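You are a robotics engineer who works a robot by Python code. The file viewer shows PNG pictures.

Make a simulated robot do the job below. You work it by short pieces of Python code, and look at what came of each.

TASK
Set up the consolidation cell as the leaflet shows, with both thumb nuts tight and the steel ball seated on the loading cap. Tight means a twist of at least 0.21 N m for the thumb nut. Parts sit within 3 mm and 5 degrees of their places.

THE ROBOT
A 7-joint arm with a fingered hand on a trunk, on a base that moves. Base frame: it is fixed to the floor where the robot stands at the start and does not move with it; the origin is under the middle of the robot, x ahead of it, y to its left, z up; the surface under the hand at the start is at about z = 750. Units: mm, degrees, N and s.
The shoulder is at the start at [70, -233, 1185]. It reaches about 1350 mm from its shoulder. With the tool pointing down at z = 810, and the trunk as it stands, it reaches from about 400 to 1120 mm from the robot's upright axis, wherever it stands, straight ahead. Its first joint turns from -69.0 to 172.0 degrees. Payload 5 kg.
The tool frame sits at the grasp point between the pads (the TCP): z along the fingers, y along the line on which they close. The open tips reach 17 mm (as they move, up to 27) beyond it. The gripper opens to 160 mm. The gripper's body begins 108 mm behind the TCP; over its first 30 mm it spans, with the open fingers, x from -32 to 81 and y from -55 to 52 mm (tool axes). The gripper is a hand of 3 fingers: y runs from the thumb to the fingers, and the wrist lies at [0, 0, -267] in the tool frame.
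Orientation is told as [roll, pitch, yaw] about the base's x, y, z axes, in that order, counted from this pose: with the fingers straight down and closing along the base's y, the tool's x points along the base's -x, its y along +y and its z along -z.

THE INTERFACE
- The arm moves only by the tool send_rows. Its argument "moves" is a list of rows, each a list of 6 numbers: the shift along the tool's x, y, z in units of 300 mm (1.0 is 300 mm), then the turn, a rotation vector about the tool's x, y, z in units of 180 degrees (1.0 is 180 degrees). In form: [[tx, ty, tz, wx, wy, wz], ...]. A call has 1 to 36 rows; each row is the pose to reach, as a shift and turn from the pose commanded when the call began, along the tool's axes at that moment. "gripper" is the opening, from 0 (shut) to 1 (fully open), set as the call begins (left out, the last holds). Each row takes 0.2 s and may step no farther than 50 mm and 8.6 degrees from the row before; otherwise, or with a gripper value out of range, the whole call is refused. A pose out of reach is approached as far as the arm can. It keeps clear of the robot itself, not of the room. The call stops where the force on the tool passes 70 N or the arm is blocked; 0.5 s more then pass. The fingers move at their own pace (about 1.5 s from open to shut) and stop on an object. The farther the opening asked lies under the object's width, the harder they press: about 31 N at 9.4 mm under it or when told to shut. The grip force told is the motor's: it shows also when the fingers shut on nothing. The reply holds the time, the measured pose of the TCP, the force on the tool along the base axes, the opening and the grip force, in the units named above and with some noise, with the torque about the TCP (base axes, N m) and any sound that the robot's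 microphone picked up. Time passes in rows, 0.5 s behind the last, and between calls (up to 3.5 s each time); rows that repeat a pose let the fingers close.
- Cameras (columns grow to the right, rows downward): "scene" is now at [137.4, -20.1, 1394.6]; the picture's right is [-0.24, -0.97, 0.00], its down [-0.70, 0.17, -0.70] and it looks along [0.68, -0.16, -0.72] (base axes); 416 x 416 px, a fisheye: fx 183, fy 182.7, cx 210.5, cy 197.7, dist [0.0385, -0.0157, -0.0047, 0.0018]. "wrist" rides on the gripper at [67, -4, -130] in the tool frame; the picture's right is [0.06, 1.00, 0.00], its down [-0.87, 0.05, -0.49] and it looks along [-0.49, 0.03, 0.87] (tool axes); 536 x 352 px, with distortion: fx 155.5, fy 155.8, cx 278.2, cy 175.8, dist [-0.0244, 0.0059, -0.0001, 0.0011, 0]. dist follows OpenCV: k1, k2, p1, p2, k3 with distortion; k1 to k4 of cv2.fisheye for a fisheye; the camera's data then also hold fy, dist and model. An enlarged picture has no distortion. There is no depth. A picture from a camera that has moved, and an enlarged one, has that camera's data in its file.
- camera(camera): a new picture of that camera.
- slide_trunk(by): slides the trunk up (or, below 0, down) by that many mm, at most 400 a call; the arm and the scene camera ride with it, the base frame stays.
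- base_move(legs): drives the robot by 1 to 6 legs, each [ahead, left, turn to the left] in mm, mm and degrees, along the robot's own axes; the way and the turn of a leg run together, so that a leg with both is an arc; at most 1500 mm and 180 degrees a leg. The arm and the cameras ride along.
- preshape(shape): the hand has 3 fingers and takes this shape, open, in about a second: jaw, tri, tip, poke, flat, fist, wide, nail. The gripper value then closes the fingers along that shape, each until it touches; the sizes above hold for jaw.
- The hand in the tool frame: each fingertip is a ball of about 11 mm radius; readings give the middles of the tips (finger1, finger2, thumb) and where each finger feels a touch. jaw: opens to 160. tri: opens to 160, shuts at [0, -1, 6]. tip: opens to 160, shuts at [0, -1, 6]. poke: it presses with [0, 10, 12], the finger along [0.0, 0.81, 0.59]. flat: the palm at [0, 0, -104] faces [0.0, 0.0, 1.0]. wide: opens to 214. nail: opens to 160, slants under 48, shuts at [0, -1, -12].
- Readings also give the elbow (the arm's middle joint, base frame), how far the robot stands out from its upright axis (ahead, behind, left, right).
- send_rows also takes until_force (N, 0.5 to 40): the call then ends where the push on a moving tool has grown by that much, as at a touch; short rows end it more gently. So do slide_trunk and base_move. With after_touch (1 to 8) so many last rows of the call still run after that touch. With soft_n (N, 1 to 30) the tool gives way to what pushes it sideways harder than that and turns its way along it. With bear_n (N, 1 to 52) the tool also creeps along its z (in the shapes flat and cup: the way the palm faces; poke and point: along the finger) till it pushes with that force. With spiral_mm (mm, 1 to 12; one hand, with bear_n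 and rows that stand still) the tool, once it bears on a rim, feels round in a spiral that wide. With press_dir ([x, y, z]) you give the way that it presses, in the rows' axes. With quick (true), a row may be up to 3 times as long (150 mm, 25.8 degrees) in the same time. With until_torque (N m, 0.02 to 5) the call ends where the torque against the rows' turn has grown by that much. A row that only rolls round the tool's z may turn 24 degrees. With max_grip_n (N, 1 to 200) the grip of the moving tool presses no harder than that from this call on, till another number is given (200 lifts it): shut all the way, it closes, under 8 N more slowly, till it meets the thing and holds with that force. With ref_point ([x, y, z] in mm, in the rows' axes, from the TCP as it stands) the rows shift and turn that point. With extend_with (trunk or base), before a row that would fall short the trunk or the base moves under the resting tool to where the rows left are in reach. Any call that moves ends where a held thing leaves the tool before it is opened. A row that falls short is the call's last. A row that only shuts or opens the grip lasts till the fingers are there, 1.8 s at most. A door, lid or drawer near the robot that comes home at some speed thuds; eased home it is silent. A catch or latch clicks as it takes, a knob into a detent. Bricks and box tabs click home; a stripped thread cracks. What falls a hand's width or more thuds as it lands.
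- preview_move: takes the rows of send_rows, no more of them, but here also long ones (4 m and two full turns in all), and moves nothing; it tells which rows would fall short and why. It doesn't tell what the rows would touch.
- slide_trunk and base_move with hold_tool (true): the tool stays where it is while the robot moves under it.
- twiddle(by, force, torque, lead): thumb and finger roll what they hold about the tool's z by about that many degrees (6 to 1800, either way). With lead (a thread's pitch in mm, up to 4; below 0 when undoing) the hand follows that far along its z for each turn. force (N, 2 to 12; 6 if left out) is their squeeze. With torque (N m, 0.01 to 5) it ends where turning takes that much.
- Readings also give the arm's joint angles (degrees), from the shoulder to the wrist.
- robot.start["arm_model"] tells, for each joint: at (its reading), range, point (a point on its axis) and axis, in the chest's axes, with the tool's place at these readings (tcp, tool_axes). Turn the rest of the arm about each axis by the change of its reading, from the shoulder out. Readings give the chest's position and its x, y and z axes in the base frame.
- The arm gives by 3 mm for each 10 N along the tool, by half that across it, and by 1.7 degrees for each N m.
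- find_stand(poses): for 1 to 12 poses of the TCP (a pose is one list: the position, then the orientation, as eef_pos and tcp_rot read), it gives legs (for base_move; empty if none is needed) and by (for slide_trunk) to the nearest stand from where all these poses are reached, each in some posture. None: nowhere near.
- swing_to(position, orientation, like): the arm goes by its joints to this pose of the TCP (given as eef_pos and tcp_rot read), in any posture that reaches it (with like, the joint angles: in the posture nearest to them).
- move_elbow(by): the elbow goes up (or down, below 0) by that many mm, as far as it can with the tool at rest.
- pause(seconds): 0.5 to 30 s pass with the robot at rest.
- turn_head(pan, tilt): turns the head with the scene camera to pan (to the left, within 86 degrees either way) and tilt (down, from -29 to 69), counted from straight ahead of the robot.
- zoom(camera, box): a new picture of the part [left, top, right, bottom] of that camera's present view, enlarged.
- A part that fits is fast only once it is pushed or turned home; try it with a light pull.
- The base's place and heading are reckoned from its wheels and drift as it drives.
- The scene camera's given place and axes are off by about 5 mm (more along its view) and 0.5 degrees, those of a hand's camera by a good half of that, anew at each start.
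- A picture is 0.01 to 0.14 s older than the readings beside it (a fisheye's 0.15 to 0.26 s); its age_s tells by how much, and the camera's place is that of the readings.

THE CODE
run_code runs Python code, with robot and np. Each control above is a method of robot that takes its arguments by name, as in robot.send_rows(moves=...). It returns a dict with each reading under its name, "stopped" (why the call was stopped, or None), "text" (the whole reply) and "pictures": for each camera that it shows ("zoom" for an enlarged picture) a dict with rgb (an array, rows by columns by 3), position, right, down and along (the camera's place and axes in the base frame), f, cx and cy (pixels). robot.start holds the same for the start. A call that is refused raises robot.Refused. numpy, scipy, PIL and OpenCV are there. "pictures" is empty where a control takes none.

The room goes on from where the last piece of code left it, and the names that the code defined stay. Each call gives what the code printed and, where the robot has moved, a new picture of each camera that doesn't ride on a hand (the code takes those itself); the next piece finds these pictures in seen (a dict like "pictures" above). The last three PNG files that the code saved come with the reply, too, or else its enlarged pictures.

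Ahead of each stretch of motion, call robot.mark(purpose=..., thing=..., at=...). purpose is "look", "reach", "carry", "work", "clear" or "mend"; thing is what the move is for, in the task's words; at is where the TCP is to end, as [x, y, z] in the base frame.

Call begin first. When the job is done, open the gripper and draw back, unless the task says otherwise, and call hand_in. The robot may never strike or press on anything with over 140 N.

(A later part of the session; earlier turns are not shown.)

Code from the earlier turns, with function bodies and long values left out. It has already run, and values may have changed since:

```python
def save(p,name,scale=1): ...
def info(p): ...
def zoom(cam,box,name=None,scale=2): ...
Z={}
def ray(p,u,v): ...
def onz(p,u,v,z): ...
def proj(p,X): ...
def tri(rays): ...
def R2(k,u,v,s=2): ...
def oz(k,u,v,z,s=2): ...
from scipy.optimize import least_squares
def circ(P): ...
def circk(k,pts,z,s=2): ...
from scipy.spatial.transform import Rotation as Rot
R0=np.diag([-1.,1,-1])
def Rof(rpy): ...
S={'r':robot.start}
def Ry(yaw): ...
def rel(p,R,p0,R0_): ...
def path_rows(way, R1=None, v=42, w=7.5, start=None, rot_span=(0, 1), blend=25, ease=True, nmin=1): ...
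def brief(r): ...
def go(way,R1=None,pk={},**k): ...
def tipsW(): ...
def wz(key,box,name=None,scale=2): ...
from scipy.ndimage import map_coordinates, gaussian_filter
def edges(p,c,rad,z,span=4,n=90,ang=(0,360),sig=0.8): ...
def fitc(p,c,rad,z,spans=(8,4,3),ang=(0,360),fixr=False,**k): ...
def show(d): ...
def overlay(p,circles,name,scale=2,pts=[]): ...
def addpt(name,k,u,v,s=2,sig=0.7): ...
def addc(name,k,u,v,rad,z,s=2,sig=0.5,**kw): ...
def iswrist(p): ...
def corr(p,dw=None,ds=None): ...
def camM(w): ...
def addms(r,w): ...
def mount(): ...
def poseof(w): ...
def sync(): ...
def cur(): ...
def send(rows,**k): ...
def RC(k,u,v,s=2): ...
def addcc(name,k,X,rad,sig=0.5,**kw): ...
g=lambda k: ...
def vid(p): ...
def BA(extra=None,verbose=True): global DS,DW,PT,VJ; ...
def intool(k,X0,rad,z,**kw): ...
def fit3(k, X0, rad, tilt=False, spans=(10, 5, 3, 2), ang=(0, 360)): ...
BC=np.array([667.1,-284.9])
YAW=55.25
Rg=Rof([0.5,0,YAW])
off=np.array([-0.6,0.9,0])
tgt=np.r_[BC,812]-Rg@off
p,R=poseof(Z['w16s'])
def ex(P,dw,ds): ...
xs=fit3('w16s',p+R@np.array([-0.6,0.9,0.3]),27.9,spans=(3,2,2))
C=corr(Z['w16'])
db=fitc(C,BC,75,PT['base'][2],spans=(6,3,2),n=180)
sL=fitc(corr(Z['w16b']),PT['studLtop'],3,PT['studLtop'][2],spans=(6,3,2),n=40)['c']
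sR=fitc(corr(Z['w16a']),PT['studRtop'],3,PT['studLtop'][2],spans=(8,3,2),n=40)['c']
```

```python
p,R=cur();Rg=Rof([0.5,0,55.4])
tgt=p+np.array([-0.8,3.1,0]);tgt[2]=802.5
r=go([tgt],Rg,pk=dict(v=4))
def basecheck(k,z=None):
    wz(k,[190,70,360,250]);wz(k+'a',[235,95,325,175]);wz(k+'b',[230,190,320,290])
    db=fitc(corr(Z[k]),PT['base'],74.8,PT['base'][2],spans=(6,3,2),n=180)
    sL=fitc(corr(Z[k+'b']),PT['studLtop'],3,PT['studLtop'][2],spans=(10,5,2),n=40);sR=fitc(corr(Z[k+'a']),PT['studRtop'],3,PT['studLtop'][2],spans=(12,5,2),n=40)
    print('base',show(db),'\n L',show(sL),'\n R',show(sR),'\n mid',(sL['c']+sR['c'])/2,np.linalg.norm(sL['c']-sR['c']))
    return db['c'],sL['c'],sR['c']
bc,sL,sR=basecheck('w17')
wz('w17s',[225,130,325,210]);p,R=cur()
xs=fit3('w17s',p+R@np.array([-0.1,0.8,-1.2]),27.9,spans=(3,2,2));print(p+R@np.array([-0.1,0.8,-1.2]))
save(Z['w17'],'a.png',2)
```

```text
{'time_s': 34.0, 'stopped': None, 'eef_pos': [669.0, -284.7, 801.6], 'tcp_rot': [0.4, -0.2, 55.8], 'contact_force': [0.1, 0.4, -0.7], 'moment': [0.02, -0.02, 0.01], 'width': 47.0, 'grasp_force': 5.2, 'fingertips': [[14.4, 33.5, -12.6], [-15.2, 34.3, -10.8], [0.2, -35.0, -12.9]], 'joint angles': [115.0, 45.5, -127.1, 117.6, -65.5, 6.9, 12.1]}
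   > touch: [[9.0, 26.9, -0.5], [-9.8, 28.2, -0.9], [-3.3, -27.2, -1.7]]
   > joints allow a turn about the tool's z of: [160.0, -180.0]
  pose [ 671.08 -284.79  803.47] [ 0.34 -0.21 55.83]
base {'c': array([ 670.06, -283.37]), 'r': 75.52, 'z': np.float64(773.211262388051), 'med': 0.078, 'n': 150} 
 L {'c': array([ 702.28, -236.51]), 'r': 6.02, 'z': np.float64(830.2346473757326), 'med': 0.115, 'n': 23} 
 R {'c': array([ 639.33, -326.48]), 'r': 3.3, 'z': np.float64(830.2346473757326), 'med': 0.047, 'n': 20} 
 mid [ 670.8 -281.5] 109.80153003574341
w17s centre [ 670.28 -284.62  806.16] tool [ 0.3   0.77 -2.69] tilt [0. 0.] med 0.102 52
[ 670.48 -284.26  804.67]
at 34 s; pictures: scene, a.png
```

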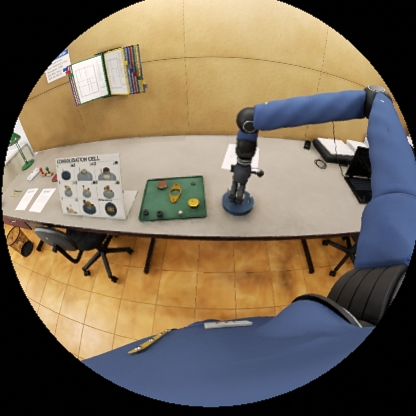

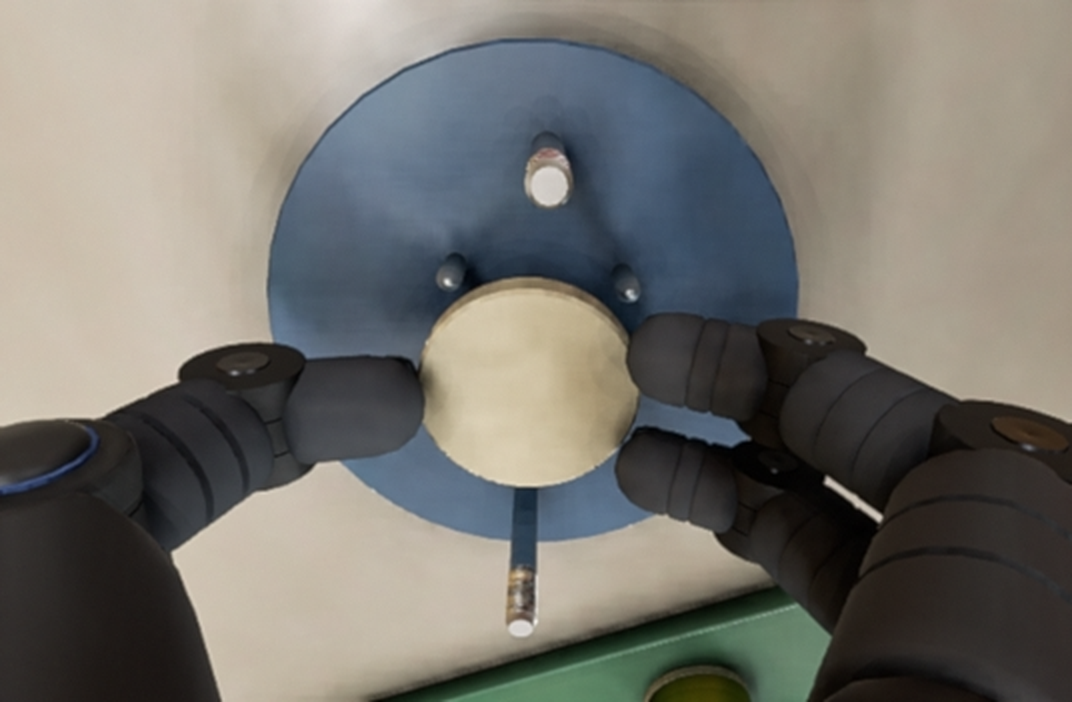

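```python
BZ=773.2;SZ=830.2;BR=74.77
BC=np.array([667.65,-282.8]);uS=np.array([np.cos(np.radians(55.42)),np.sin(np.radians(55.42))]);SL=BC+52.2*uS;SR=BC-52.2*uS
def shifted(k,dt,drot=(0,0,0)):
    C=corr(Z[k]);C['position']=C['position']+dt;Rr=Rot.from_rotvec(np.radians(drot)).as_matrix()
    for a in ('right','down','along'): C[a]=Rr@C[a]
    return C
def locate(feats,k0,dt0=(0,0,0),spans=(8,4,2),rs=0.08):
    # feats: (picture key, centre xy, radius, z, n, weight[, ang]); returns the true TCP pose
    x=np.r_[dt0,0,0,0].astype(float)
    for sp in spans:
        EE=[edges(shifted(f[0],x[:3],x[3:]),f[1],f[2],f[3],span=sp,n=f[4],ang=f[6] if len(f)>6 else (0,360)) for f in feats]
        def res(x,split=False):
            out=[]
            for f,E in zip(feats,EE):
                if len(E)==0: out.append(np.zeros(0));continue
                C=shifted(f[0],x[:3],x[3:]);D=C['along']+np.outer((E[:,0]-C['cx'])/C['f'],C['right'])+np.outer((E[:,1]-C['cy'])/C['f'],C['down'])
                P=C['position']+D*((f[3]-C['position'][2])/D[:,2])[:,None]
                out.append((np.linalg.norm(P[:,:2]-f[1],axis=1)-f[2])*(1 if split else f[5]))
            if split: return out
            return np.concatenate(out+[x[:3]*0.03,x[3:5]/rs*0.15,x[5:]*0.1])
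        x=least_squares(res,x,loss='cauchy',f_scale=0.2).x
    p,R=poseof(Z[k0]);c=Z[k0]['position'];Rr=Rot.from_rotvec(np.radians(x[3:])).as_matrix()
    p=c+x[:3]+Rr@(p-c);R=Rr@R
    print(' locate dt',x[:3],'drot',x[3:],'TCP',p,Rot.from_matrix(R@R0).as_euler('xyz',degrees=True),[(len(o),float(np.median(np.abs(o)).round(2))) for o in res(x,True) if len(o)])
    S['fix']=x;return p,R
def locbase(k,studs=True,setpose=True):
    f0=[(k,BC,BR,BZ,180,1.0)]
    locate(f0,k)
    if studs: f0+= [(k+'b',SL,2.95,SZ,40,1.0),(k+'a',SR,2.95,SZ,40,1.0)]
    out=locate(f0,k,dt0=S['fix'][:3],spans=(4,3,2))
    if setpose: S['pose']=out
    return out
p,R=locbase('w16');print('stone',p+R@np.array([-0.1,0.8,-1.2]))
p,R=locbase('w17');print('stone',p+R@np.array([-0.1,0.8,-1.2]))
```

```text
locate dt [ 0.61 -0.05  0.19] drot [ 0.03  0.23 -0.04] TCP [ 669.05 -286.36  811.92] [ 1.07  0.04 55.17] [(148, 0.08)]
 locate dt [ 0.1  -0.47 -0.16] drot [ 0.16  0.07 -0.01] TCP [ 668.88 -286.49  811.79] [ 1.01 -0.15 55.2 ] [(147, 0.08), (40, 0.05), (40, 0.02)]
stone [ 668.3  -285.97  813.01]
 locate dt [-1.41  0.9  -1.52] drot [0.04 0.14 0.18] TCP [ 669.17 -283.7   801.9 ] [ 0.48 -0.16 56.01] [(148, 0.07)]
 locate dt [-1.83  0.58 -1.78] drot [ 0.18  0.08 -0.07] TCP [ 669.13 -283.83  801.82] [ 0.52 -0.32 55.75] [(148, 0.07), (40, 0.03), (40, 0.04)]
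stone [ 668.53 -283.31  803.03]
at 34 s; pictures: none, as the robot has not moved
```

```python
p,R=cur()
d=np.array([-0.9,0.5,0]);Rg=Rof([0.5,-0.1,55.5])
r=go([p+d+[0,0,-3],[p[0]+d[0],p[1]+d[1],777]],Rg,pk=dict(v=3,ease=False,blend=1,rot_span=(0,0.2)),until_force=2.5)
def basepics(k): wz(k,[180,60,370,260]);wz(k+'a',[235,95,325,175]);wz(k+'b',[230,190,320,300])
basepics('w18');p,R=locbase('w18',studs=False)
wz('w18s',[215,120,335,210],'a.png')
Z['h11']=zoom('scene',[216,178,260,222],'b.png')
```

```text
{'time_s': 35.4, 'stopped': "stopped in row 4: the force on the tool changed by as much as was asked; the commanded pose now lies on the row's line, as far along as the tool got", 'eef_pos': [666.4, -282.1, 796.6], 'tcp_rot': [0.3, 0.4, 55.4], 'contact_force': [0.7, 0.6, -0.1], 'moment': [0.01, -0.01, -0.02], 'width': 47.0, 'grasp_force': 5.4, 'fingertips': [[15.6, 32.3, -11.9], [-14.8, 32.9, -12.1], [0.2, -35.0, -12.9]], 'joint angles': [114.4, 45.3, -127.1, 117.6, -65.7, 6.4, 12.9]}
   > touch: [[8.5, 27.0, -0.9], [-8.7, 28.8, -0.8], [-2.8, -27.3, -1.8]]
   > joints allow a turn about the tool's z of: [160.0, -180.0]
   > stopped in row 4: the force on the tool changed by as much as was asked; the commanded pose now lies on the row's line, as far along as the tool got
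  pose [ 667.15 -283.55  796.99] [ 0.36  0.28 55.27]
 locate dt [ 0.3   0.51 -0.71] drot [-0.04  0.01  0.01] TCP [ 667.42 -283.12  796.24] [ 0.34  0.32 55.28] [(152, 0.08)]
 locate dt [ 0.31  0.53 -0.68] drot [-0.05  0.01  0.01] TCP [ 667.42 -283.12  796.25] [ 0.34  0.32 55.28] [(152, 0.08)]
at 35 s; pictures: scene, a.png, b.png
```

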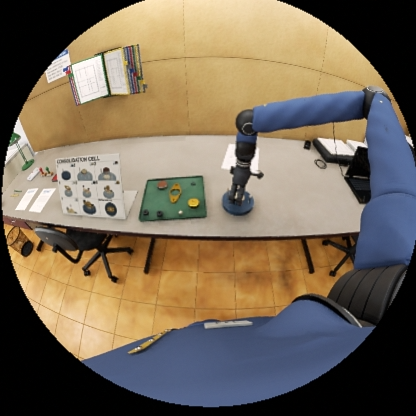

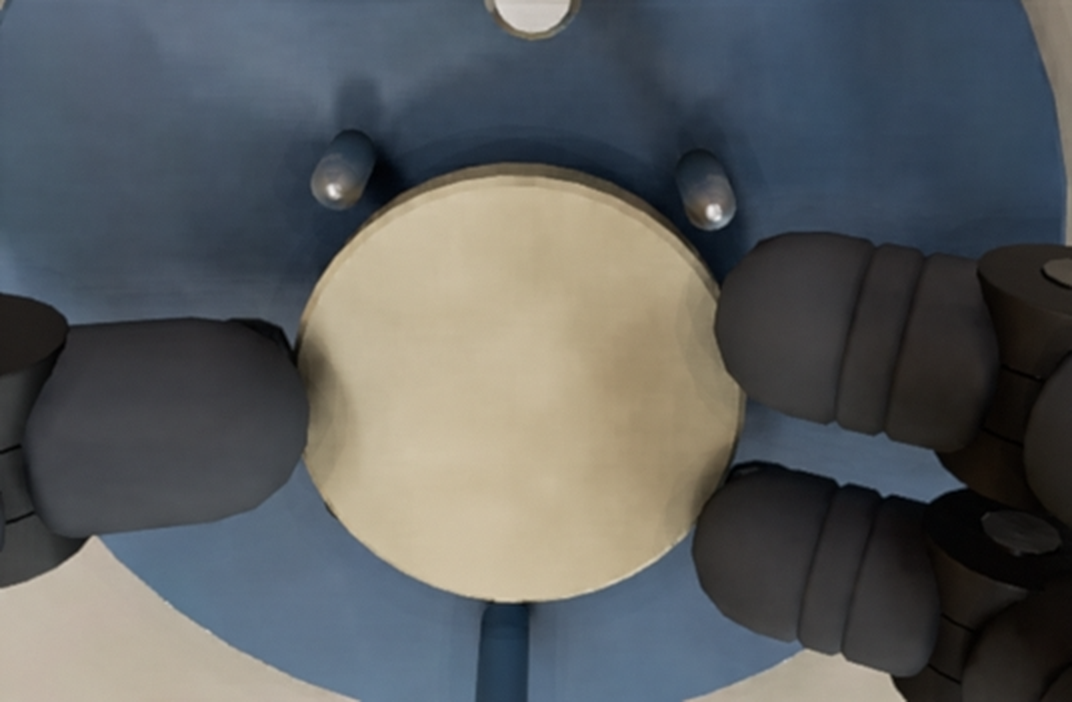

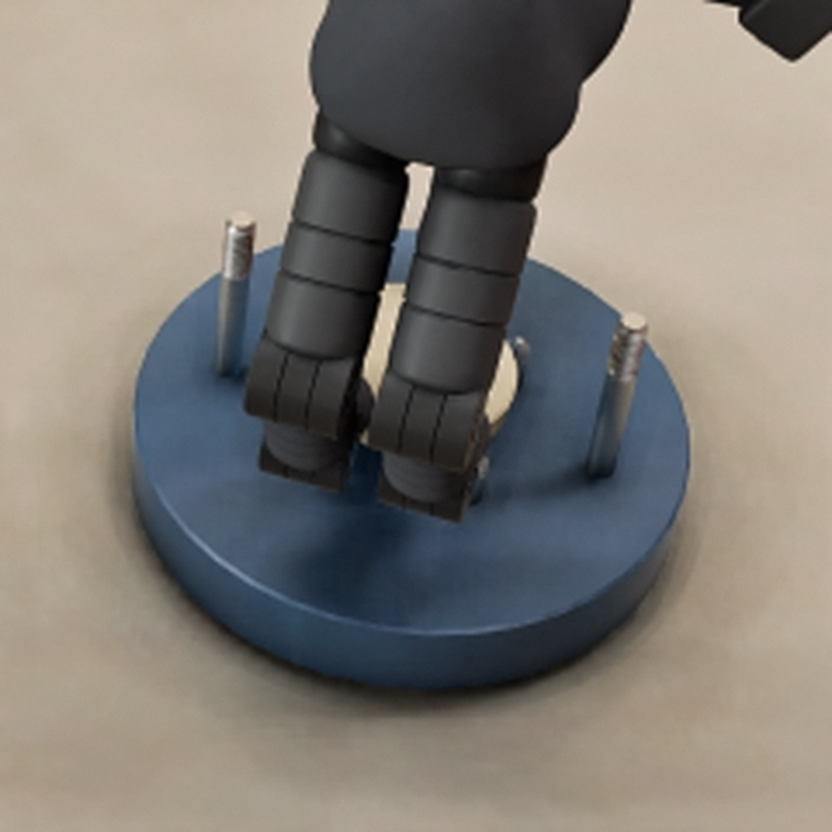

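```python
def fixpic(k,x=None):
    # store a copy of picture k whose pose is corrected by the last locate
    x=S['fix'] if x is None else x
    return shifted(k,x[:3],x[3:])
def fit3C(C,X0,rad,tilt=True,spans=(3,2,2),ang=(0,360),t0=(0,0),n=120,drop=None):
    x=np.r_[X0,np.radians(t0)].astype(float);O=C['position']
    im=None
    for sp in spans:
        # edges round the projected tilted circle, via a flat circle fitted to it
        nn=np.array([x[3],x[4],1.]);nn/=np.linalg.norm(nn);e1=np.cross([0,1,0],nn);e1/=np.linalg.norm(e1);e2=np.cross(nn,e1)
        a=np.radians(np.linspace(ang[0],ang[1],n,endpoint=False));Q=proj(C,x[:3]+rad*(np.outer(np.cos(a),e1)+np.outer(np.sin(a),e2)));Q2=proj(C,x[:3]+rad*(np.outer(np.cos(a+.01),e1)+np.outer(np.sin(a+.01),e2)))
        if im is None: im=gaussian_filter(np.asarray(C['rgb']).astype(float),(.8,.8,0))
        E=[]
        for q,q2 in zip(Q,Q2):
            tq=q2-q;m=np.array([tq[1],-tq[0]])/np.linalg.norm(tq);t=np.arange(-sp,sp+.01,.25);P=q+t[:,None]*m
            if P.min()<1 or P[:,0].max()>im.shape[1]-2 or P[:,1].max()>im.shape[0]-2: continue
            v=np.stack([map_coordinates(im[...,k],[P[:,1],P[:,0]],order=1) for k in range(3)],1);g=np.linalg.norm(v[4:]-v[:-4],axis=1);i=g.argmax()
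            if 0<i<len(g)-1 and not(drop and drop(q)): E.append(q+t[2:-2][i]*m)
        E=np.array(E);D=np.array([ray(C,u,v)[1] for u,v in E])
        def f(x):
            nn=np.array([x[3],x[4],1.]) if tilt else np.array([0,0,1.]);nn/=np.linalg.norm(nn)
            P=O+D*(((x[:3]-O)@nn)/(D@nn))[:,None];return np.linalg.norm(P-x[:3],axis=1)-rad
        s=least_squares(f,x,loss='cauchy',f_scale=0.1);x=s.x
    print('  centre',x[:3],'normal tilt xy',np.degrees(x[3:]),'med',np.median(np.abs(s.fun)).round(3),len(E));return x,E
p,R=cur();C=fixpic('w18s')
x,E=fit3C(C,p+R@np.array([-0.1,0.8,-1.2]),27.9,spans=(5,3,2,2))
print('tool',R.T@(x[:3]-p),'rel base in tool axes',R.T@np.r_[x[:2]-BC,0],np.degrees(R.T@np.r_[x[3:],0]))
overlay(C,[(BC,28.1,788.5),(BC,28.1,797.3)],'a.png',pts=[PT['pin'+k] for k in 'ABCD'])
Z['h12']=zoom('scene',[228,190,250,212],'b.png')
```

```text
centre [ 668.02 -281.32  795.72] normal tilt xy [ 0.34 -1.89] med 0.069 86
tool [-1.82  0.53  0.53] rel base in tool axes [-1.43  0.54 -0.  ] [ 1.36 -1.36 -0.  ]
at 35 s; pictures: a.png, b.png
```

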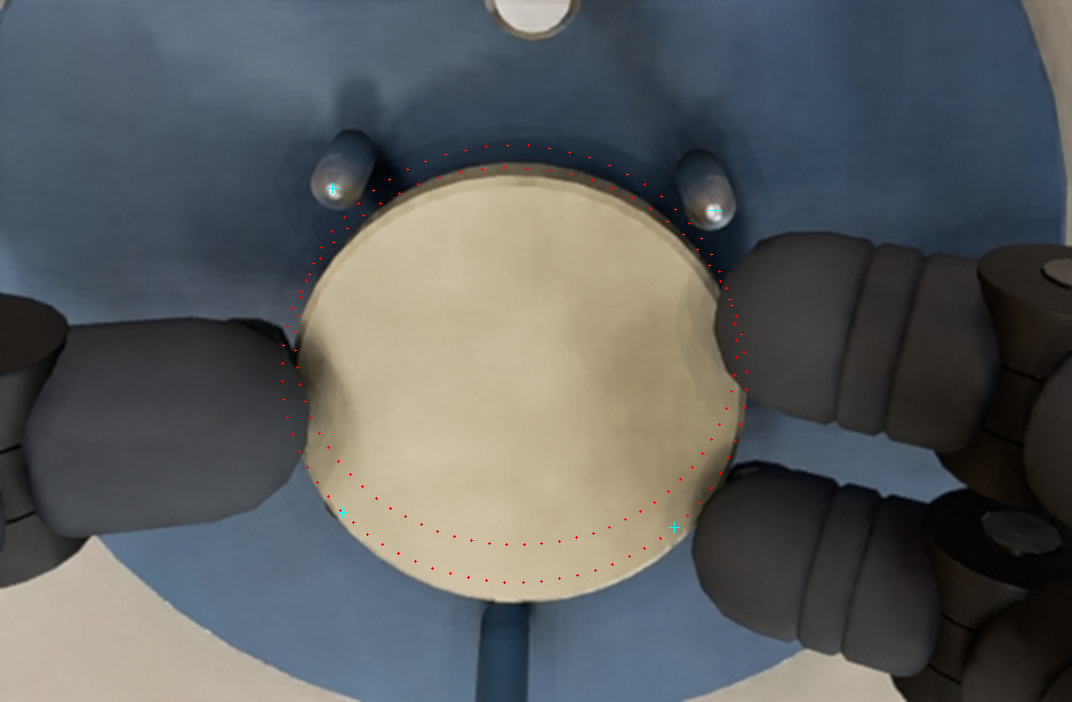

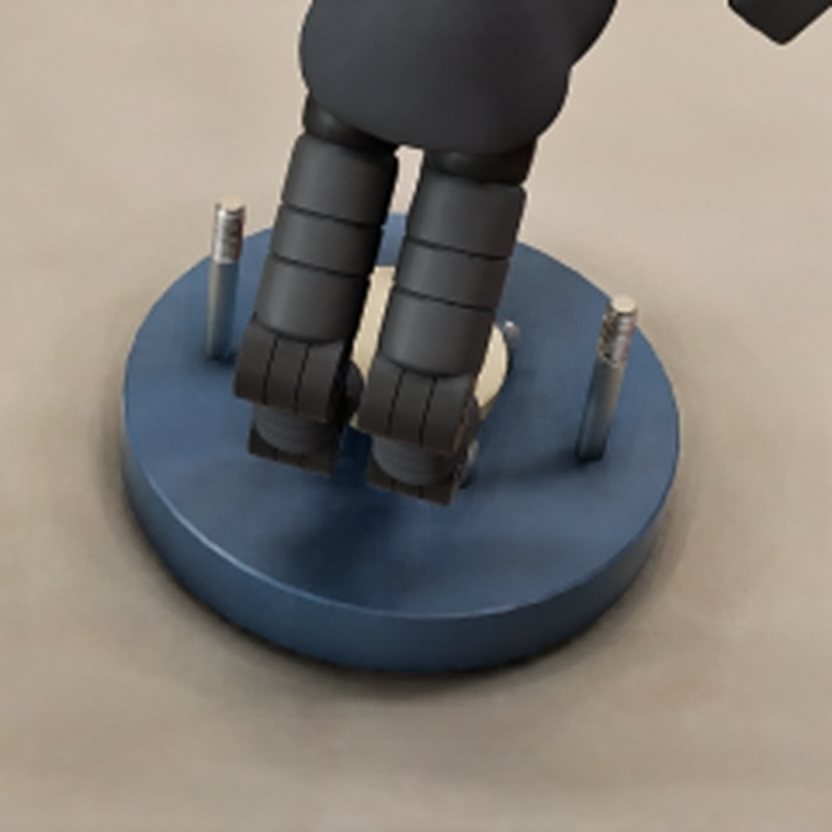

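```python
p,R=cur()
d=R@np.array([1.8,-0.5,0]);d[2]=0
r=go([p+d,[p[0]+d[0],p[1]+d[1],777]],None,pk=dict(v=2.5,ease=False,blend=0.5),until_force=3)
basepics('w19');p,R=locbase('w19',studs=False)
wz('w19s',[215,120,335,210]);C=fixpic('w19s')
x,E=fit3C(C,p+R@np.array([-1.5,0.5,0]),27.9,spans=(6,3,2,2))
print('tool',R.T@(x[:3]-p),'rel base in tool axes',R.T@np.r_[x[:2]-BC,0],np.degrees(R.T@np.r_[x[3:],0]))
overlay(C,[(BC,28.1,x[2]-7.5),(BC,28.1,x[2])],'a.png',pts=[PT['pin'+k] for k in 'ABCD'])
Z['h12']=zoom('scene',[228,190,250,212],'b.png')
```

```text
{'time_s': 37.6, 'stopped': "stopped in row 9: the force on the tool changed by as much as was asked; the commanded pose now lies on the row's line, as far along as the tool got", 'eef_pos': [667.5, -284.4, 783.1], 'tcp_rot': [0.3, 0.4, 55.4], 'contact_force': [-0.6, -0.8, 0.2], 'moment': [-0.03, 0.03, -0.03], 'width': 43.6, 'grasp_force': 4.5, 'fingertips': [[14.9, 32.6, -12.3], [-14.8, 34.3, -10.8], [0.2, -35.0, -12.9]], 'joint angles': [113.1, 45.3, -127.2, 117.3, -65.2, 5.4, 12.6]}
   > touch: [[15.0, 27.0, -6.0], [-9.1, 27.8, -1.5], [-3.6, -27.3, -1.9]]
   > joints allow a turn about the tool's z of: [160.0, -180.0]
   > stopped in row 9: the force on the tool changed by as much as was asked; the commanded pose now lies on the row's line, as far along as the tool got
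  pose [ 667.67 -284.36  783.57] [ 0.41  0.29 55.33]
 locate dt [-0.51  0.47 -0.6 ] drot [-0.17  0.06  0.09] TCP [ 666.93 -284.22  782.77] [ 0.36  0.46 55.41] [(159, 0.07)]
 locate dt [-0.5   0.48 -0.59] drot [-0.17  0.07  0.09] TCP [ 666.94 -284.22  782.77] [ 0.37  0.47 55.42] [(160, 0.07)]
  centre [ 667.62 -281.89  784.05] normal tilt xy [ 0.02 -0.38] med 0.064 101
tool [-2.3   0.77 -1.29] rel base in tool axes [-0.73  0.55 -0.  ] [ 0.31 -0.23  0.  ]
at 38 s; pictures: scene, a.png, b.png
```

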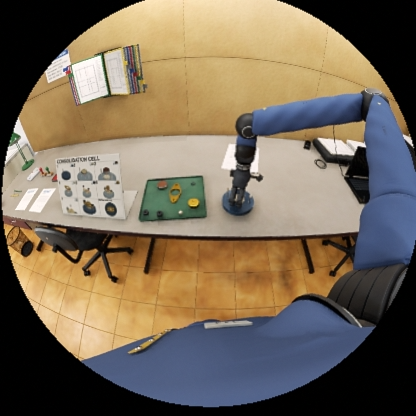

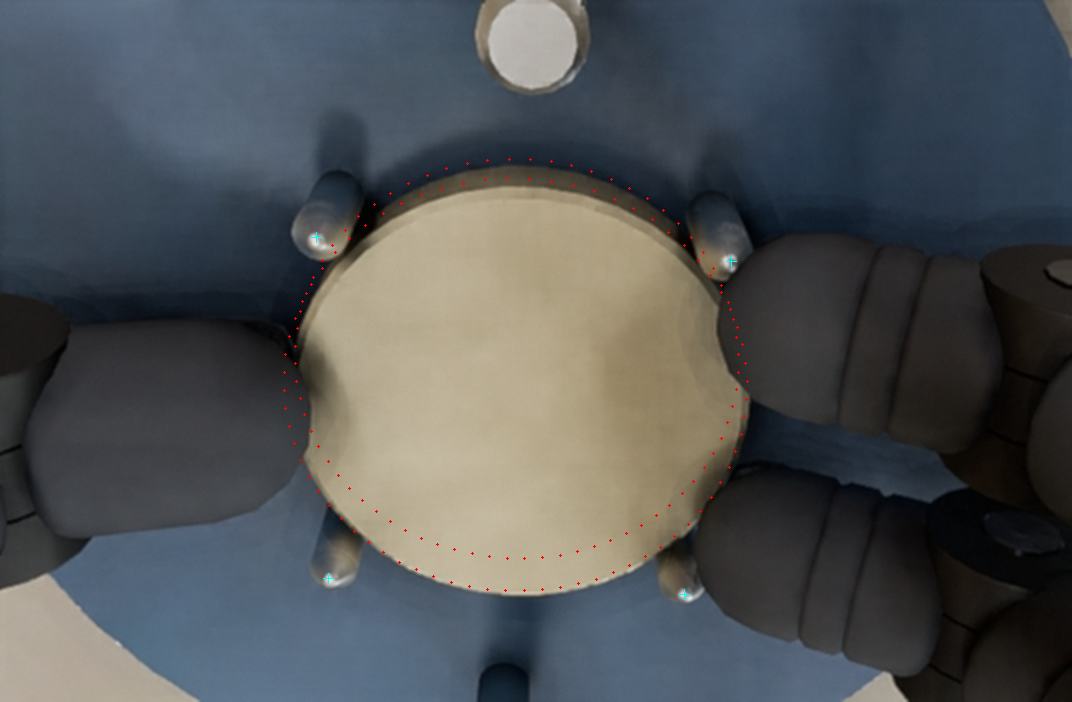

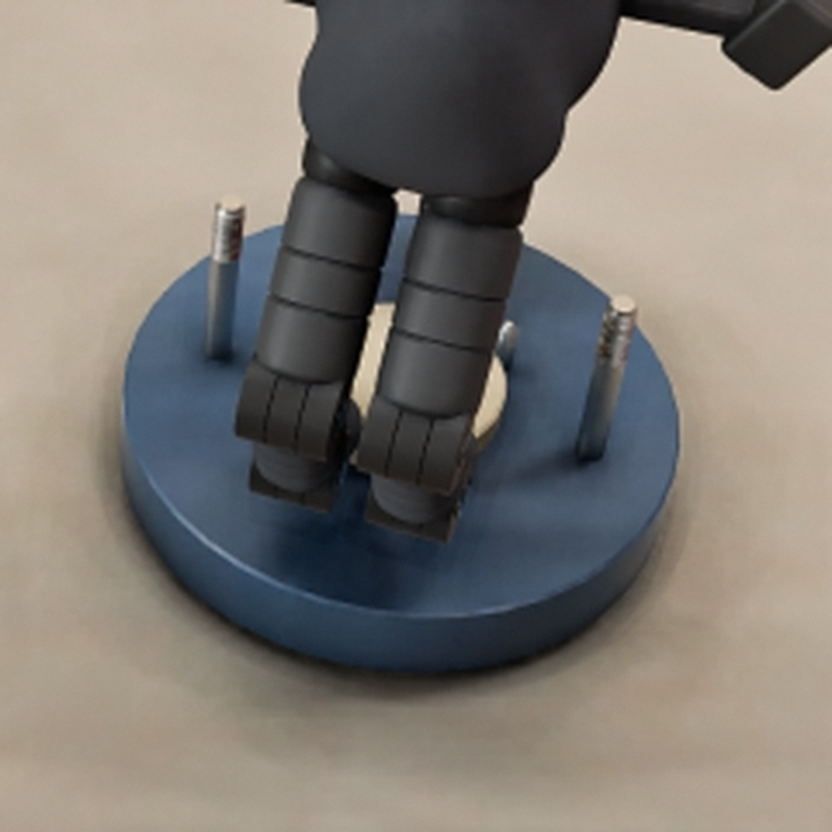

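```python
robot.mark(purpose='clear',thing='porous stone',at=[667,-284,865])
p,R=cur()
r=send([[0]*6],gripper=0.34)
r=go([[p[0],p[1],865]],None,pk=dict(v=25))
basepics('w20');p,R=locbase('w20')
wz('w20s',[232,110,322,175]);C=fixpic('w20s')
x,E=fit3C(C,np.r_[BC,781],27.9,spans=(5,3,2,2))
overlay(C,[(BC,28.1,781.2)],'a.png',pts=[PT['pin'+k] for k in 'ABCD'])
Z['h13']=zoom('scene',[218,183,258,223],'b.png')
x,E=fit3C(corr(Z['h13']),np.r_[BC,781.2],27.9,spans=(3,2,2),tilt=False)
```

```text
{'time_s': 38.9, 'stopped': None, 'eef_pos': [666.8, -284.9, 783.7], 'tcp_rot': [0.3, 0.4, 55.4], 'contact_force': [-0.4, -0.8, 0.1], 'moment': [-0.01, -0.01, 0.0], 'width': 54.1, 'grasp_force': 0.0, 'fingertips': [[15.1, 36.7, -7.3], [-15.1, 38.2, -7.3], [-0.1, -38.6, -9.0]], 'joint angles': [113.2, 45.4, -127.2, 117.3, -65.2, 5.3, 12.5]}
   > mean force: [-0.43, 0.54, -0.11]
   > joints allow a turn about the tool's z of: [160.0, -180.0]
  pose [ 666.72 -285.67  784.44] [ 0.3   0.29 55.29]
{'time_s': 40.2, 'stopped': None, 'eef_pos': [666.4, -282.3, 866.5], 'tcp_rot': [0.3, 0.3, 55.4], 'contact_force': [-0.1, 0.3, 0.5], 'moment': [-0.02, 0.03, 0.0], 'width': 54.6, 'grasp_force': 0.1, 'fingertips': [[15.1, 36.7, -7.3], [-15.1, 38.2, -7.3], [-0.1, -39.3, -7.5]], 'joint angles': [119.2, 46.2, -124.3, 118.7, -70.1, 11.6, 13.2]}
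   > joints allow a turn about the tool's z of: [160.0, -180.0]
  pose [ 666.81 -283.28  864.49] [ 0.36  0.31 55.35]
 locate dt [ 0.53 -2.05 -1.1 ] drot [ 0.66  0.05 -0.25] TCP [ 667.47 -283.98  864.01] [ 0.78 -0.2  55.1 ] [(142, 0.09)]
 locate dt [ 0.45 -3.54 -1.61] drot [ 0.97 -0.02 -0.  ] TCP [ 667.32 -284.62  863.86] [ 0.89 -0.5  55.34] [(143, 0.12), (13, 0.3), (23, 0.05)]
  centre [ 667.48 -282.57  783.5 ] normal tilt xy [ 0.13 -0.76] med 0.055 112
  centre [ 665.23 -281.25  785.24] normal tilt xy [0. 0.] med 0.149 102
at 40 s; pictures: scene, a.png, b.png
```

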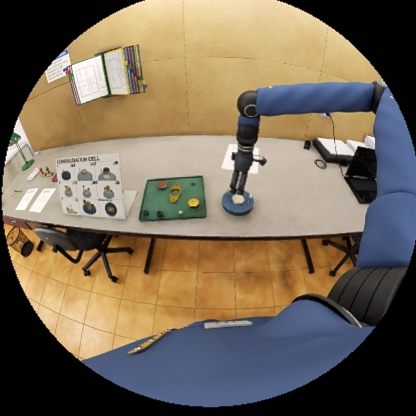

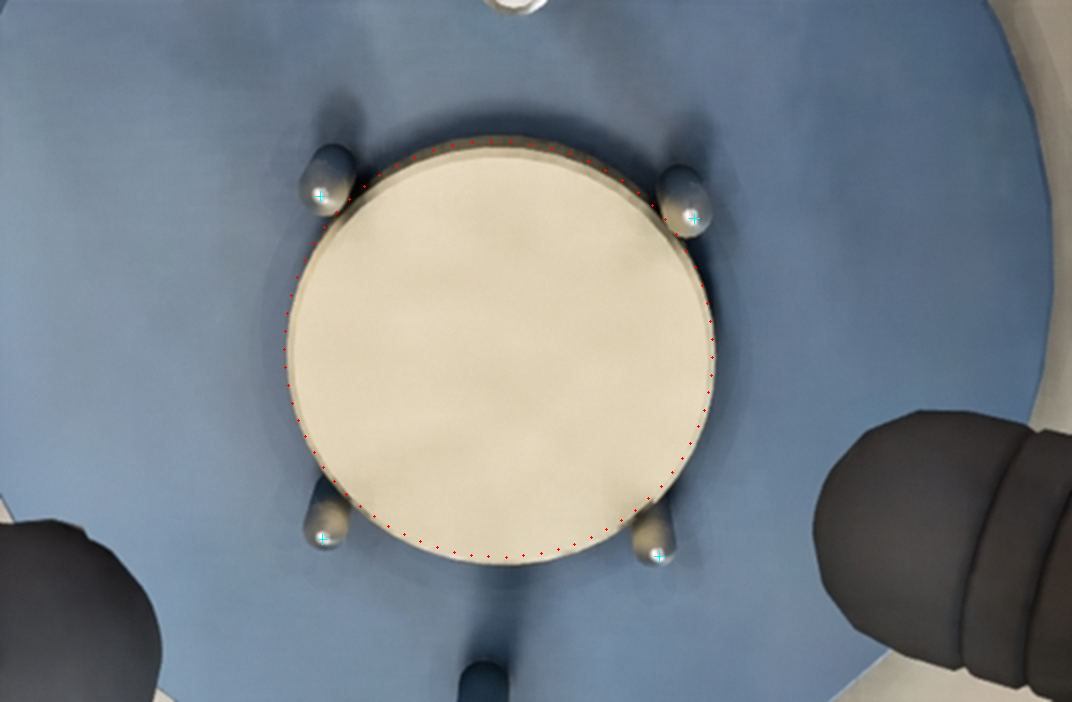

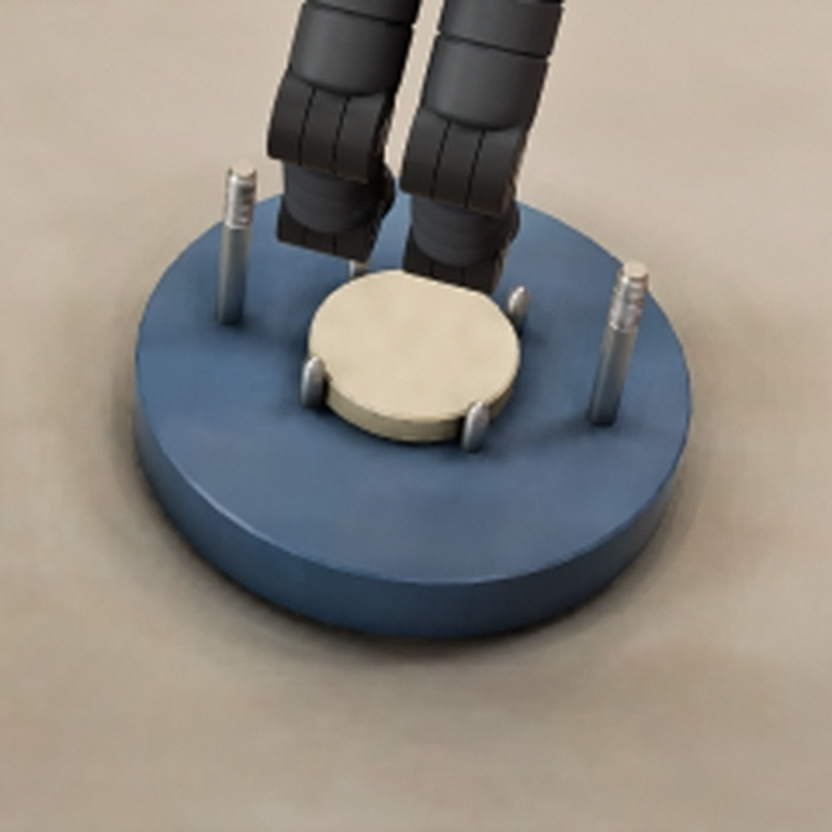

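```python
print(show(fitc(corr(Z['h13']),BC,75,BZ,spans=(5,3,2),n=180)))
def sync(pred=None):
    w=robot.camera(camera='wrist')['pictures']['wrist'];r=S['r'];addms(r,w);S['w']=w
    p1,R1=poseof(w);p2,R2_=np.array(r['eef_pos'],float),Rof(r['tcp_rot'])
    ps=[p1,p2];Rs=[R1,R2_]
    if pred is not None and np.linalg.norm(pred-(p1+p2)/2)<3.5: ps.append(pred)
    S['pose']=(np.mean(ps,0),Rot.from_matrix(Rs).mean().as_matrix())
    p,R=S['pose'];print('  pose',p,Rot.from_matrix(R@R0).as_euler('xyz',degrees=True))
def send(rows,**k):
    p,R=cur();pred=p+R@(np.array(rows[-1][:3])*300)
    r=robot.send_rows(moves=[[float(x) for x in q] for q in rows],**k);S['r']=r;brief(r)
    sync(pred if (r['stopped'] is None and not {'bear_n','soft_n'}&set(k)) else None);return r
def shape(s):
    p=cur()[0];r=robot.preshape(shape=s);S['r']=r;brief(r);sync(p)
robot.mark(purpose='reach',thing='sample ring',at=[863,56,775])
shape('jaw')
Rg=Rof([0,0,55.4]);tgt=np.array([863,56.2,812])-1.3*Rg[:,1]
r=go([[tgt[0]-25,tgt[1]-45,858],tgt],Rg,pk=dict(blend=45),gripper=0.46,max_grip_n=15)
wz('w21',[215,115,335,195],'a.png');wz('w21p',[250,30,400,150],'b.png')
```

```text
{'c': array([ 667.16, -282.62]), 'r': 74.99, 'z': 773.2, 'med': 0.092, 'n': 153}
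{'time_s': 41.1, 'stopped': None, 'eef_pos': [666.4, -282.0, 866.1], 'tcp_rot': [0.3, 0.4, 55.4], 'contact_force': [0.5, -0.2, 0.0], 'moment': [-0.01, 0.01, -0.01], 'width': 158.5, 'grasp_force': 0.1, 'fingertips': [[15.5, 89.2, 5.4], [-15.4, 89.3, 6.1], [0.3, -91.5, 6.3]], 'joint angles': [119.2, 46.1, -124.3, 118.6, -70.1, 11.6, 13.2]}
  pose [ 666.84 -283.18  864.72] [ 0.34  0.39 55.38]
{'time_s': 44.3, 'stopped': None, 'eef_pos': [863.5, 53.7, 813.4], 'tcp_rot': [0.3, 0.0, 55.3], 'contact_force': [0.7, -0.3, 1.0], 'moment': [-0.01, 0.01, -0.05], 'width': 73.0, 'grasp_force': 0.0, 'fingertips': [[14.6, 47.2, 6.2], [-15.1, 46.7, 7.1], [0.0, -48.2, 4.6]], 'joint angles': [106.0, 7.4, -119.2, 78.9, -66.2, 20.6, 16.4]}
   > joints allow a turn about the tool's z of: [160.0, -200.0]
  pose [863.57  54.32 812.98] [ 0.3   0.03 55.27]
at 44 s; pictures: scene, a.png, b.png
```

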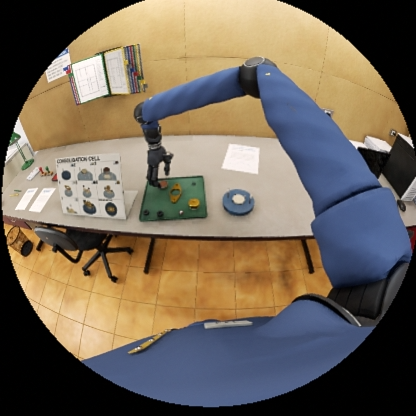

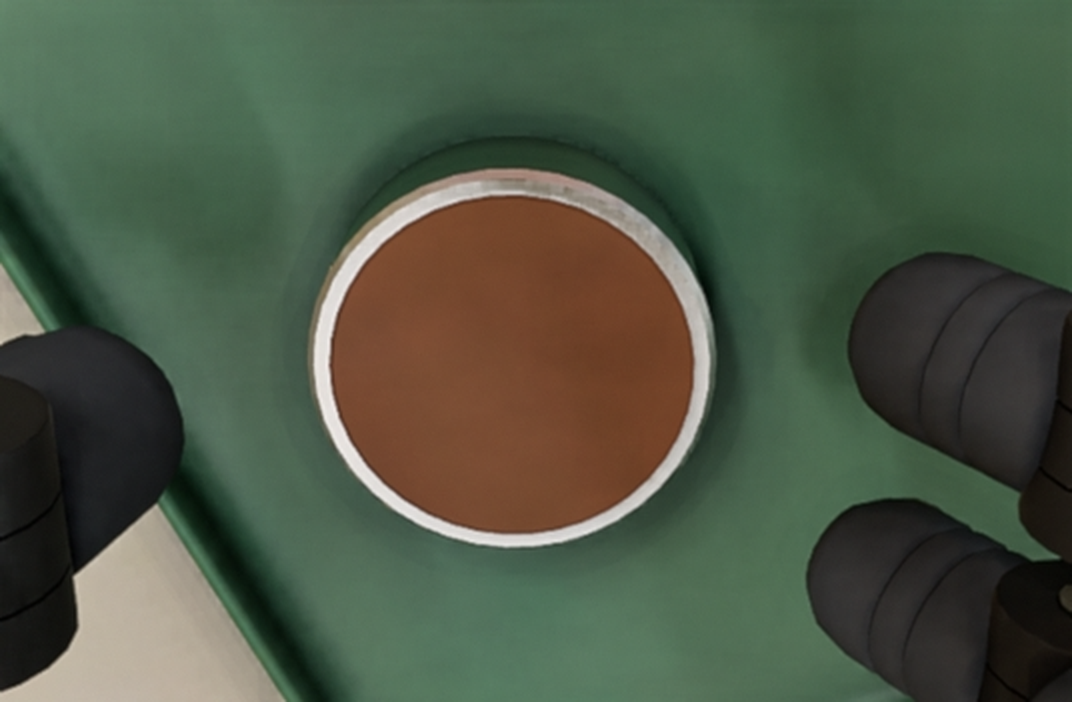

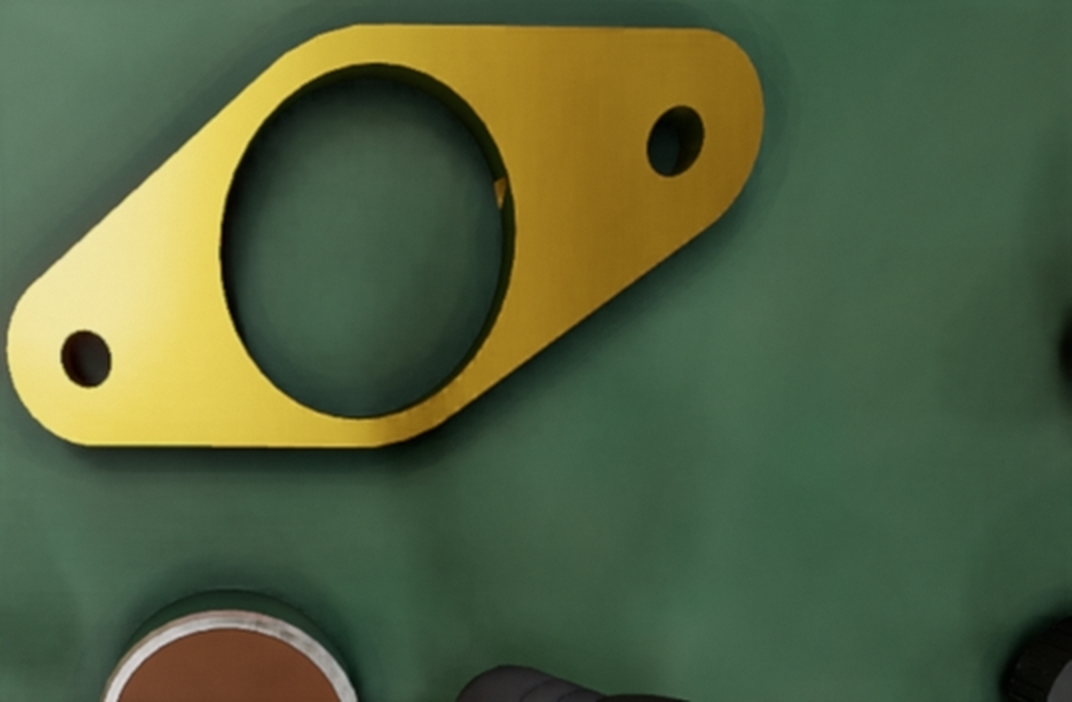

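```python
for z in (773,776):
    d,t=intool('w21',oz('w21',512,364,z)-[3,-1,0],25,z,spans=(20,8,3,2)) if False else (None,None)
    C=corr(Z['w21']);d=fitc(C,onz(C,256,182,z),25,z,spans=(5,3,2));p,R=poseof(Z['w21']);print(show(d),R.T@(np.r_[d['c'],z]-p))
    print(' outer',show(fitc(C,d['c'],d['r']+3,z-0.8,spans=(2,1.5),ang=(-50,160))))
    C=corr(Z['s1']);print(' scene',show(fitc(C,onz(C,236,74,z),25,z,spans=(2,1.5,1.5))))
overlay(corr(Z['s1']),[((864,56.5),28.1,774),((864,56.5),28.1,753)],'a.png',scale=3)
```

```text
{'c': array([866.63,  57.31]), 'r': 24.79, 'z': 773, 'med': 0.02, 'n': 90} [-4.91 -1.07 40.53]
 outer {'c': array([866.4 ,  57.03]), 'r': 27.65, 'z': 772.2, 'med': 0.047, 'n': 52}
 scene {'c': array([866.26,  57.05]), 'r': 25.03, 'z': 773, 'med': 0.084, 'n': 86}
{'c': array([865.89,  56.28]), 'r': 24.35, 'z': 776, 'med': 0.02, 'n': 90} [-3.64 -1.04 37.53]
 outer {'c': array([865.67,  56.02]), 'r': 27.16, 'z': 775.2, 'med': 0.04, 'n': 51}
 scene {'c': array([862.74,  56.69]), 'r': 24.91, 'z': 776, 'med': 0.083, 'n': 86}
at 44 s; pictures: a.png
```

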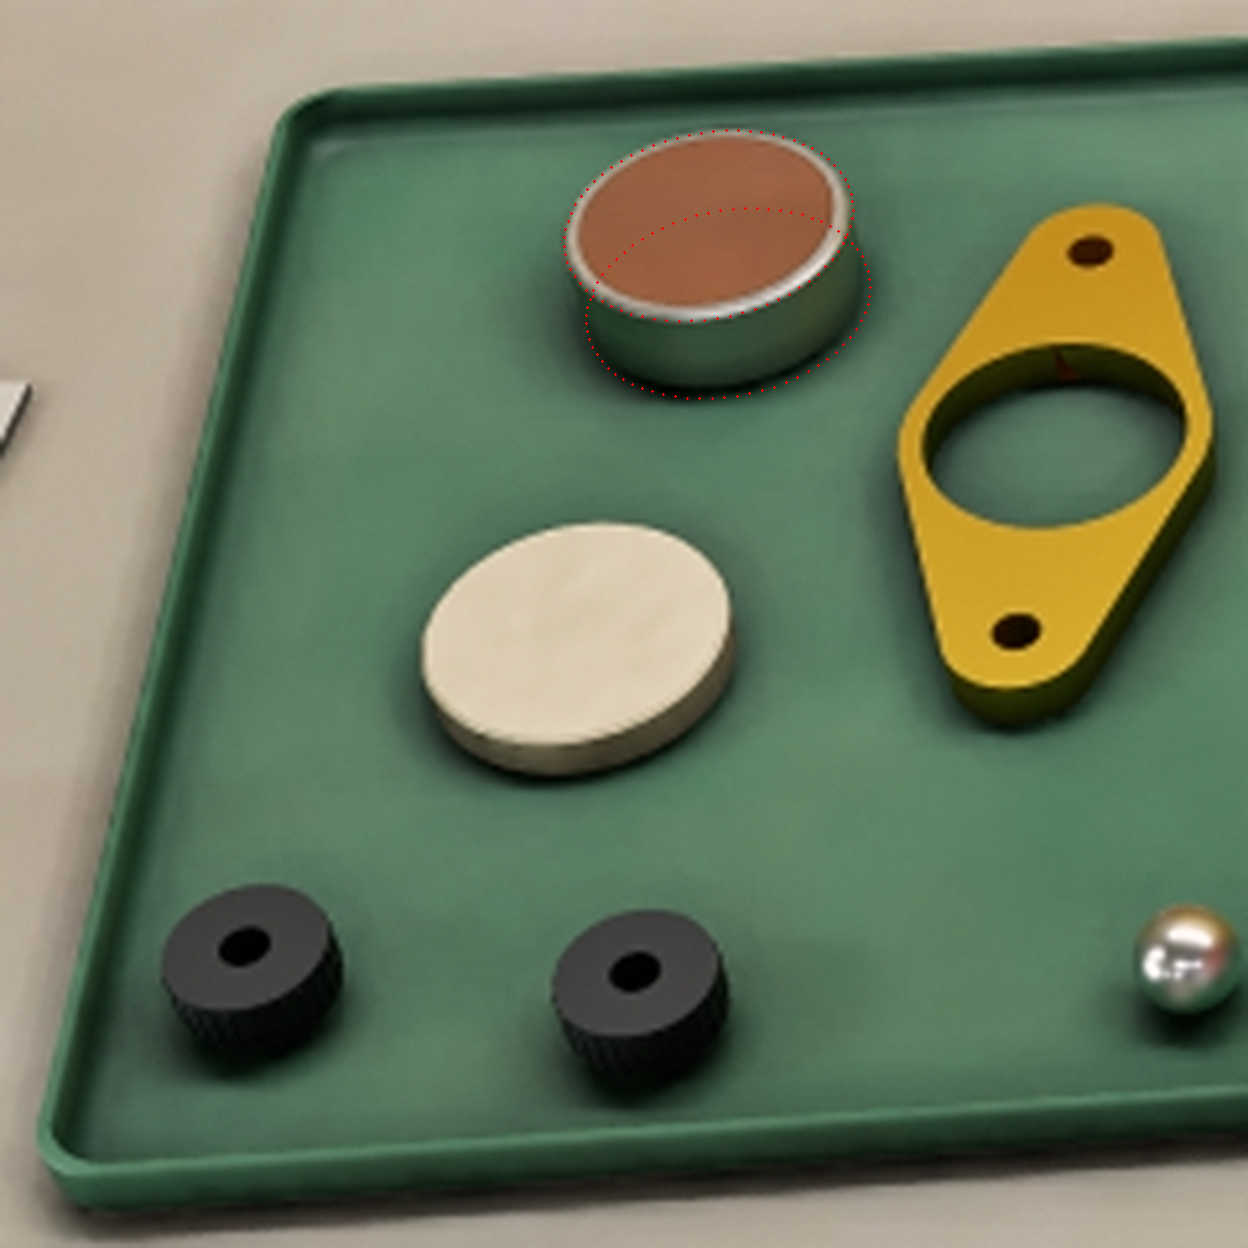

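```python
p,R=cur();Rg=Rof([0.6,0,55.4])
d=R@np.array([-5.1,-2.5,0]);tgt=np.r_[(p+d)[:2],773.2]
robot.mark(purpose='reach',thing='sample ring',at=list(map(float,tgt)))
r=go([[*tgt[:2],797],tgt],Rg,pk=dict(v=10,blend=8))
wz('w22',[215,125,335,205],'a.png')
C=corr(Z['w22']);p,R=poseof(Z['w22']);x,E=fit3C(C,[866.7,57.3,772.3],25,tilt=False,spans=(12,6,3,2));print('tool',R.T@(x[:3]-p))
```

```text
{'time_s': 45.8, 'stopped': None, 'eef_pos': [870.5, 58.3, 774.0], 'tcp_rot': [0.0, 0.0, 55.3], 'contact_force': [-2.5, 0.1, 0.8], 'moment': [0.0, -0.02, -0.04], 'width': 72.2, 'grasp_force': 0.0, 'fingertips': [[14.6, 47.2, 6.2], [-15.1, 46.7, 7.1], [-0.7, -47.2, 5.2]], 'joint angles': [103.2, 6.3, -120.0, 76.6, -64.9, 18.8, 15.8]}
   > touch: [-, -, [-6.8, -57.3, 10.2]]
   > joints allow a turn about the tool's z of: [160.0, -200.0]
  pose [869.92  57.82 773.77] [-0.01 -0.01 55.32]
  centre [868.19  57.48 772.08] normal tilt xy [0. 0.] med 0.05 120
tool [1.94 1.75 2.02]
at 46 s; pictures: scene, a.png
```

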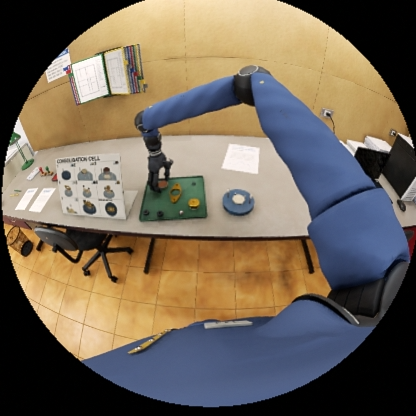

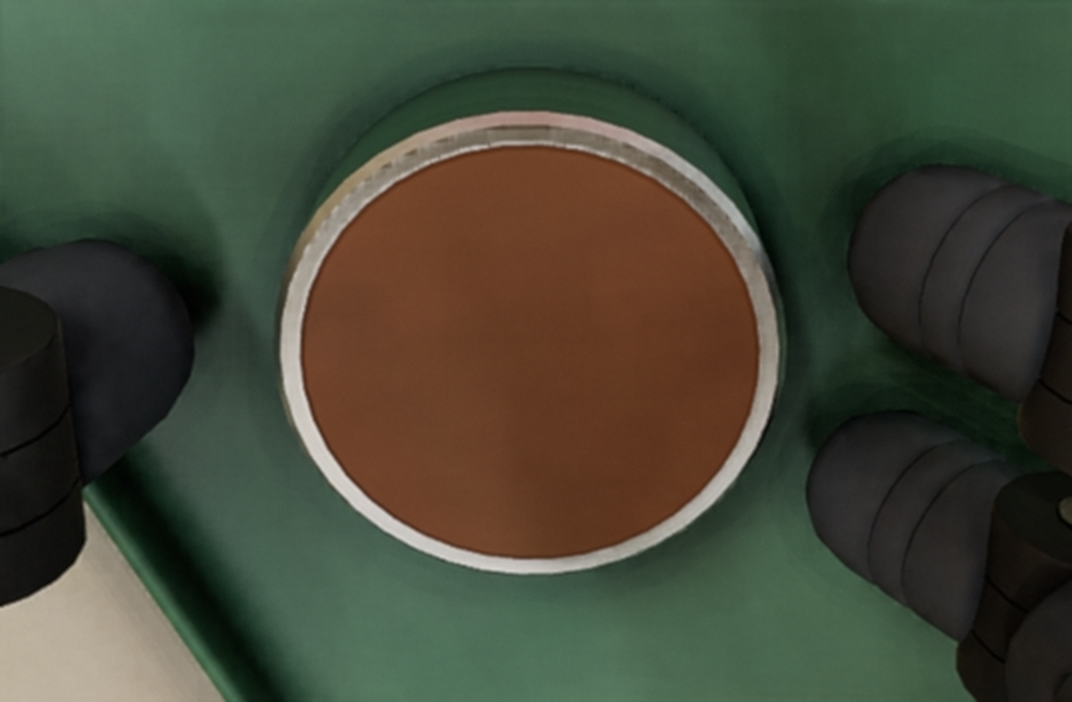

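```python
r=send([[1.8/300,0.4/300,0.6/300,0,0,0]]*5,gripper=0.2,max_grip_n=10)
robot.mark(purpose='carry',thing='sample ring',at=[668,-284,803])
p,R=cur()
r=go([p+[0,0,25]],pk=dict(v=9))
wz('w23',[215,125,335,205],'a.png')
C=corr(Z['w23']);p,R=poseof(Z['w23']);x,E=fit3C(C,p+R@[0,1.4,1],25,tilt=True,spans=(12,6,3,2));print('tool',R.T@(x[:3]-p),np.degrees(R.T@np.r_[x[3:],1]))
Z['h14']=zoom('scene',[148,165,183,200],'b.png')
```

```text
{'time_s': 47.0, 'stopped': None, 'eef_pos': [868.8, 56.9, 772.4], 'tcp_rot': [0.1, 0.0, 55.3], 'contact_force': [-0.2, 0.4, -0.8], 'moment': [0.02, 0.03, -0.01], 'width': 50.1, 'grasp_force': 9.9, 'fingertips': [[14.8, 35.7, 6.4], [-14.9, 34.7, 5.1], [-0.2, -35.1, 3.4]], 'joint angles': [103.1, 6.5, -120.0, 76.9, -64.9, 18.7, 15.9]}
   > mean force: [0.29, 0.32, 1.05]
   > touch: [[13.5, 28.5, 7.7], [-11.1, 27.2, 5.7], [0.7, -25.1, 3.8]]
   > joints allow a turn about the tool's z of: [160.0, -200.0]
  pose [868.69  57.15 772.68] [ 0.13  0.06 55.29]
{'time_s': 48.2, 'stopped': None, 'eef_pos': [867.5, 57.3, 797.4], 'tcp_rot': [0.5, 0.1, 55.4], 'contact_force': [-0.1, 0.7, -0.5], 'moment': [0.03, -0.02, 0.0], 'width': 50.1, 'grasp_force': 9.9, 'fingertips': [[14.8, 35.7, 6.4], [-14.7, 34.1, 6.4], [-0.2, -35.1, 3.4]], 'joint angles': [104.5, 6.9, -119.0, 77.2, -66.2, 20.1, 15.6]}
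   > touch: [[11.6, 27.8, 6.6], [-10.3, 27.2, 6.1], [1.1, -26.2, 4.0]]
   > joints allow a turn about the tool's z of: [160.0, -200.0]
  pose [868.39  56.95 797.29] [ 0.51  0.07 55.38]
  centre [866.97  56.53 796.03] normal tilt xy [0.27 0.07] med 0.025 120
tool [1.04 1.74 0.78] [ -0.17   0.35 -57.3 ]
at 48 s; pictures: scene, a.png, b.png
```

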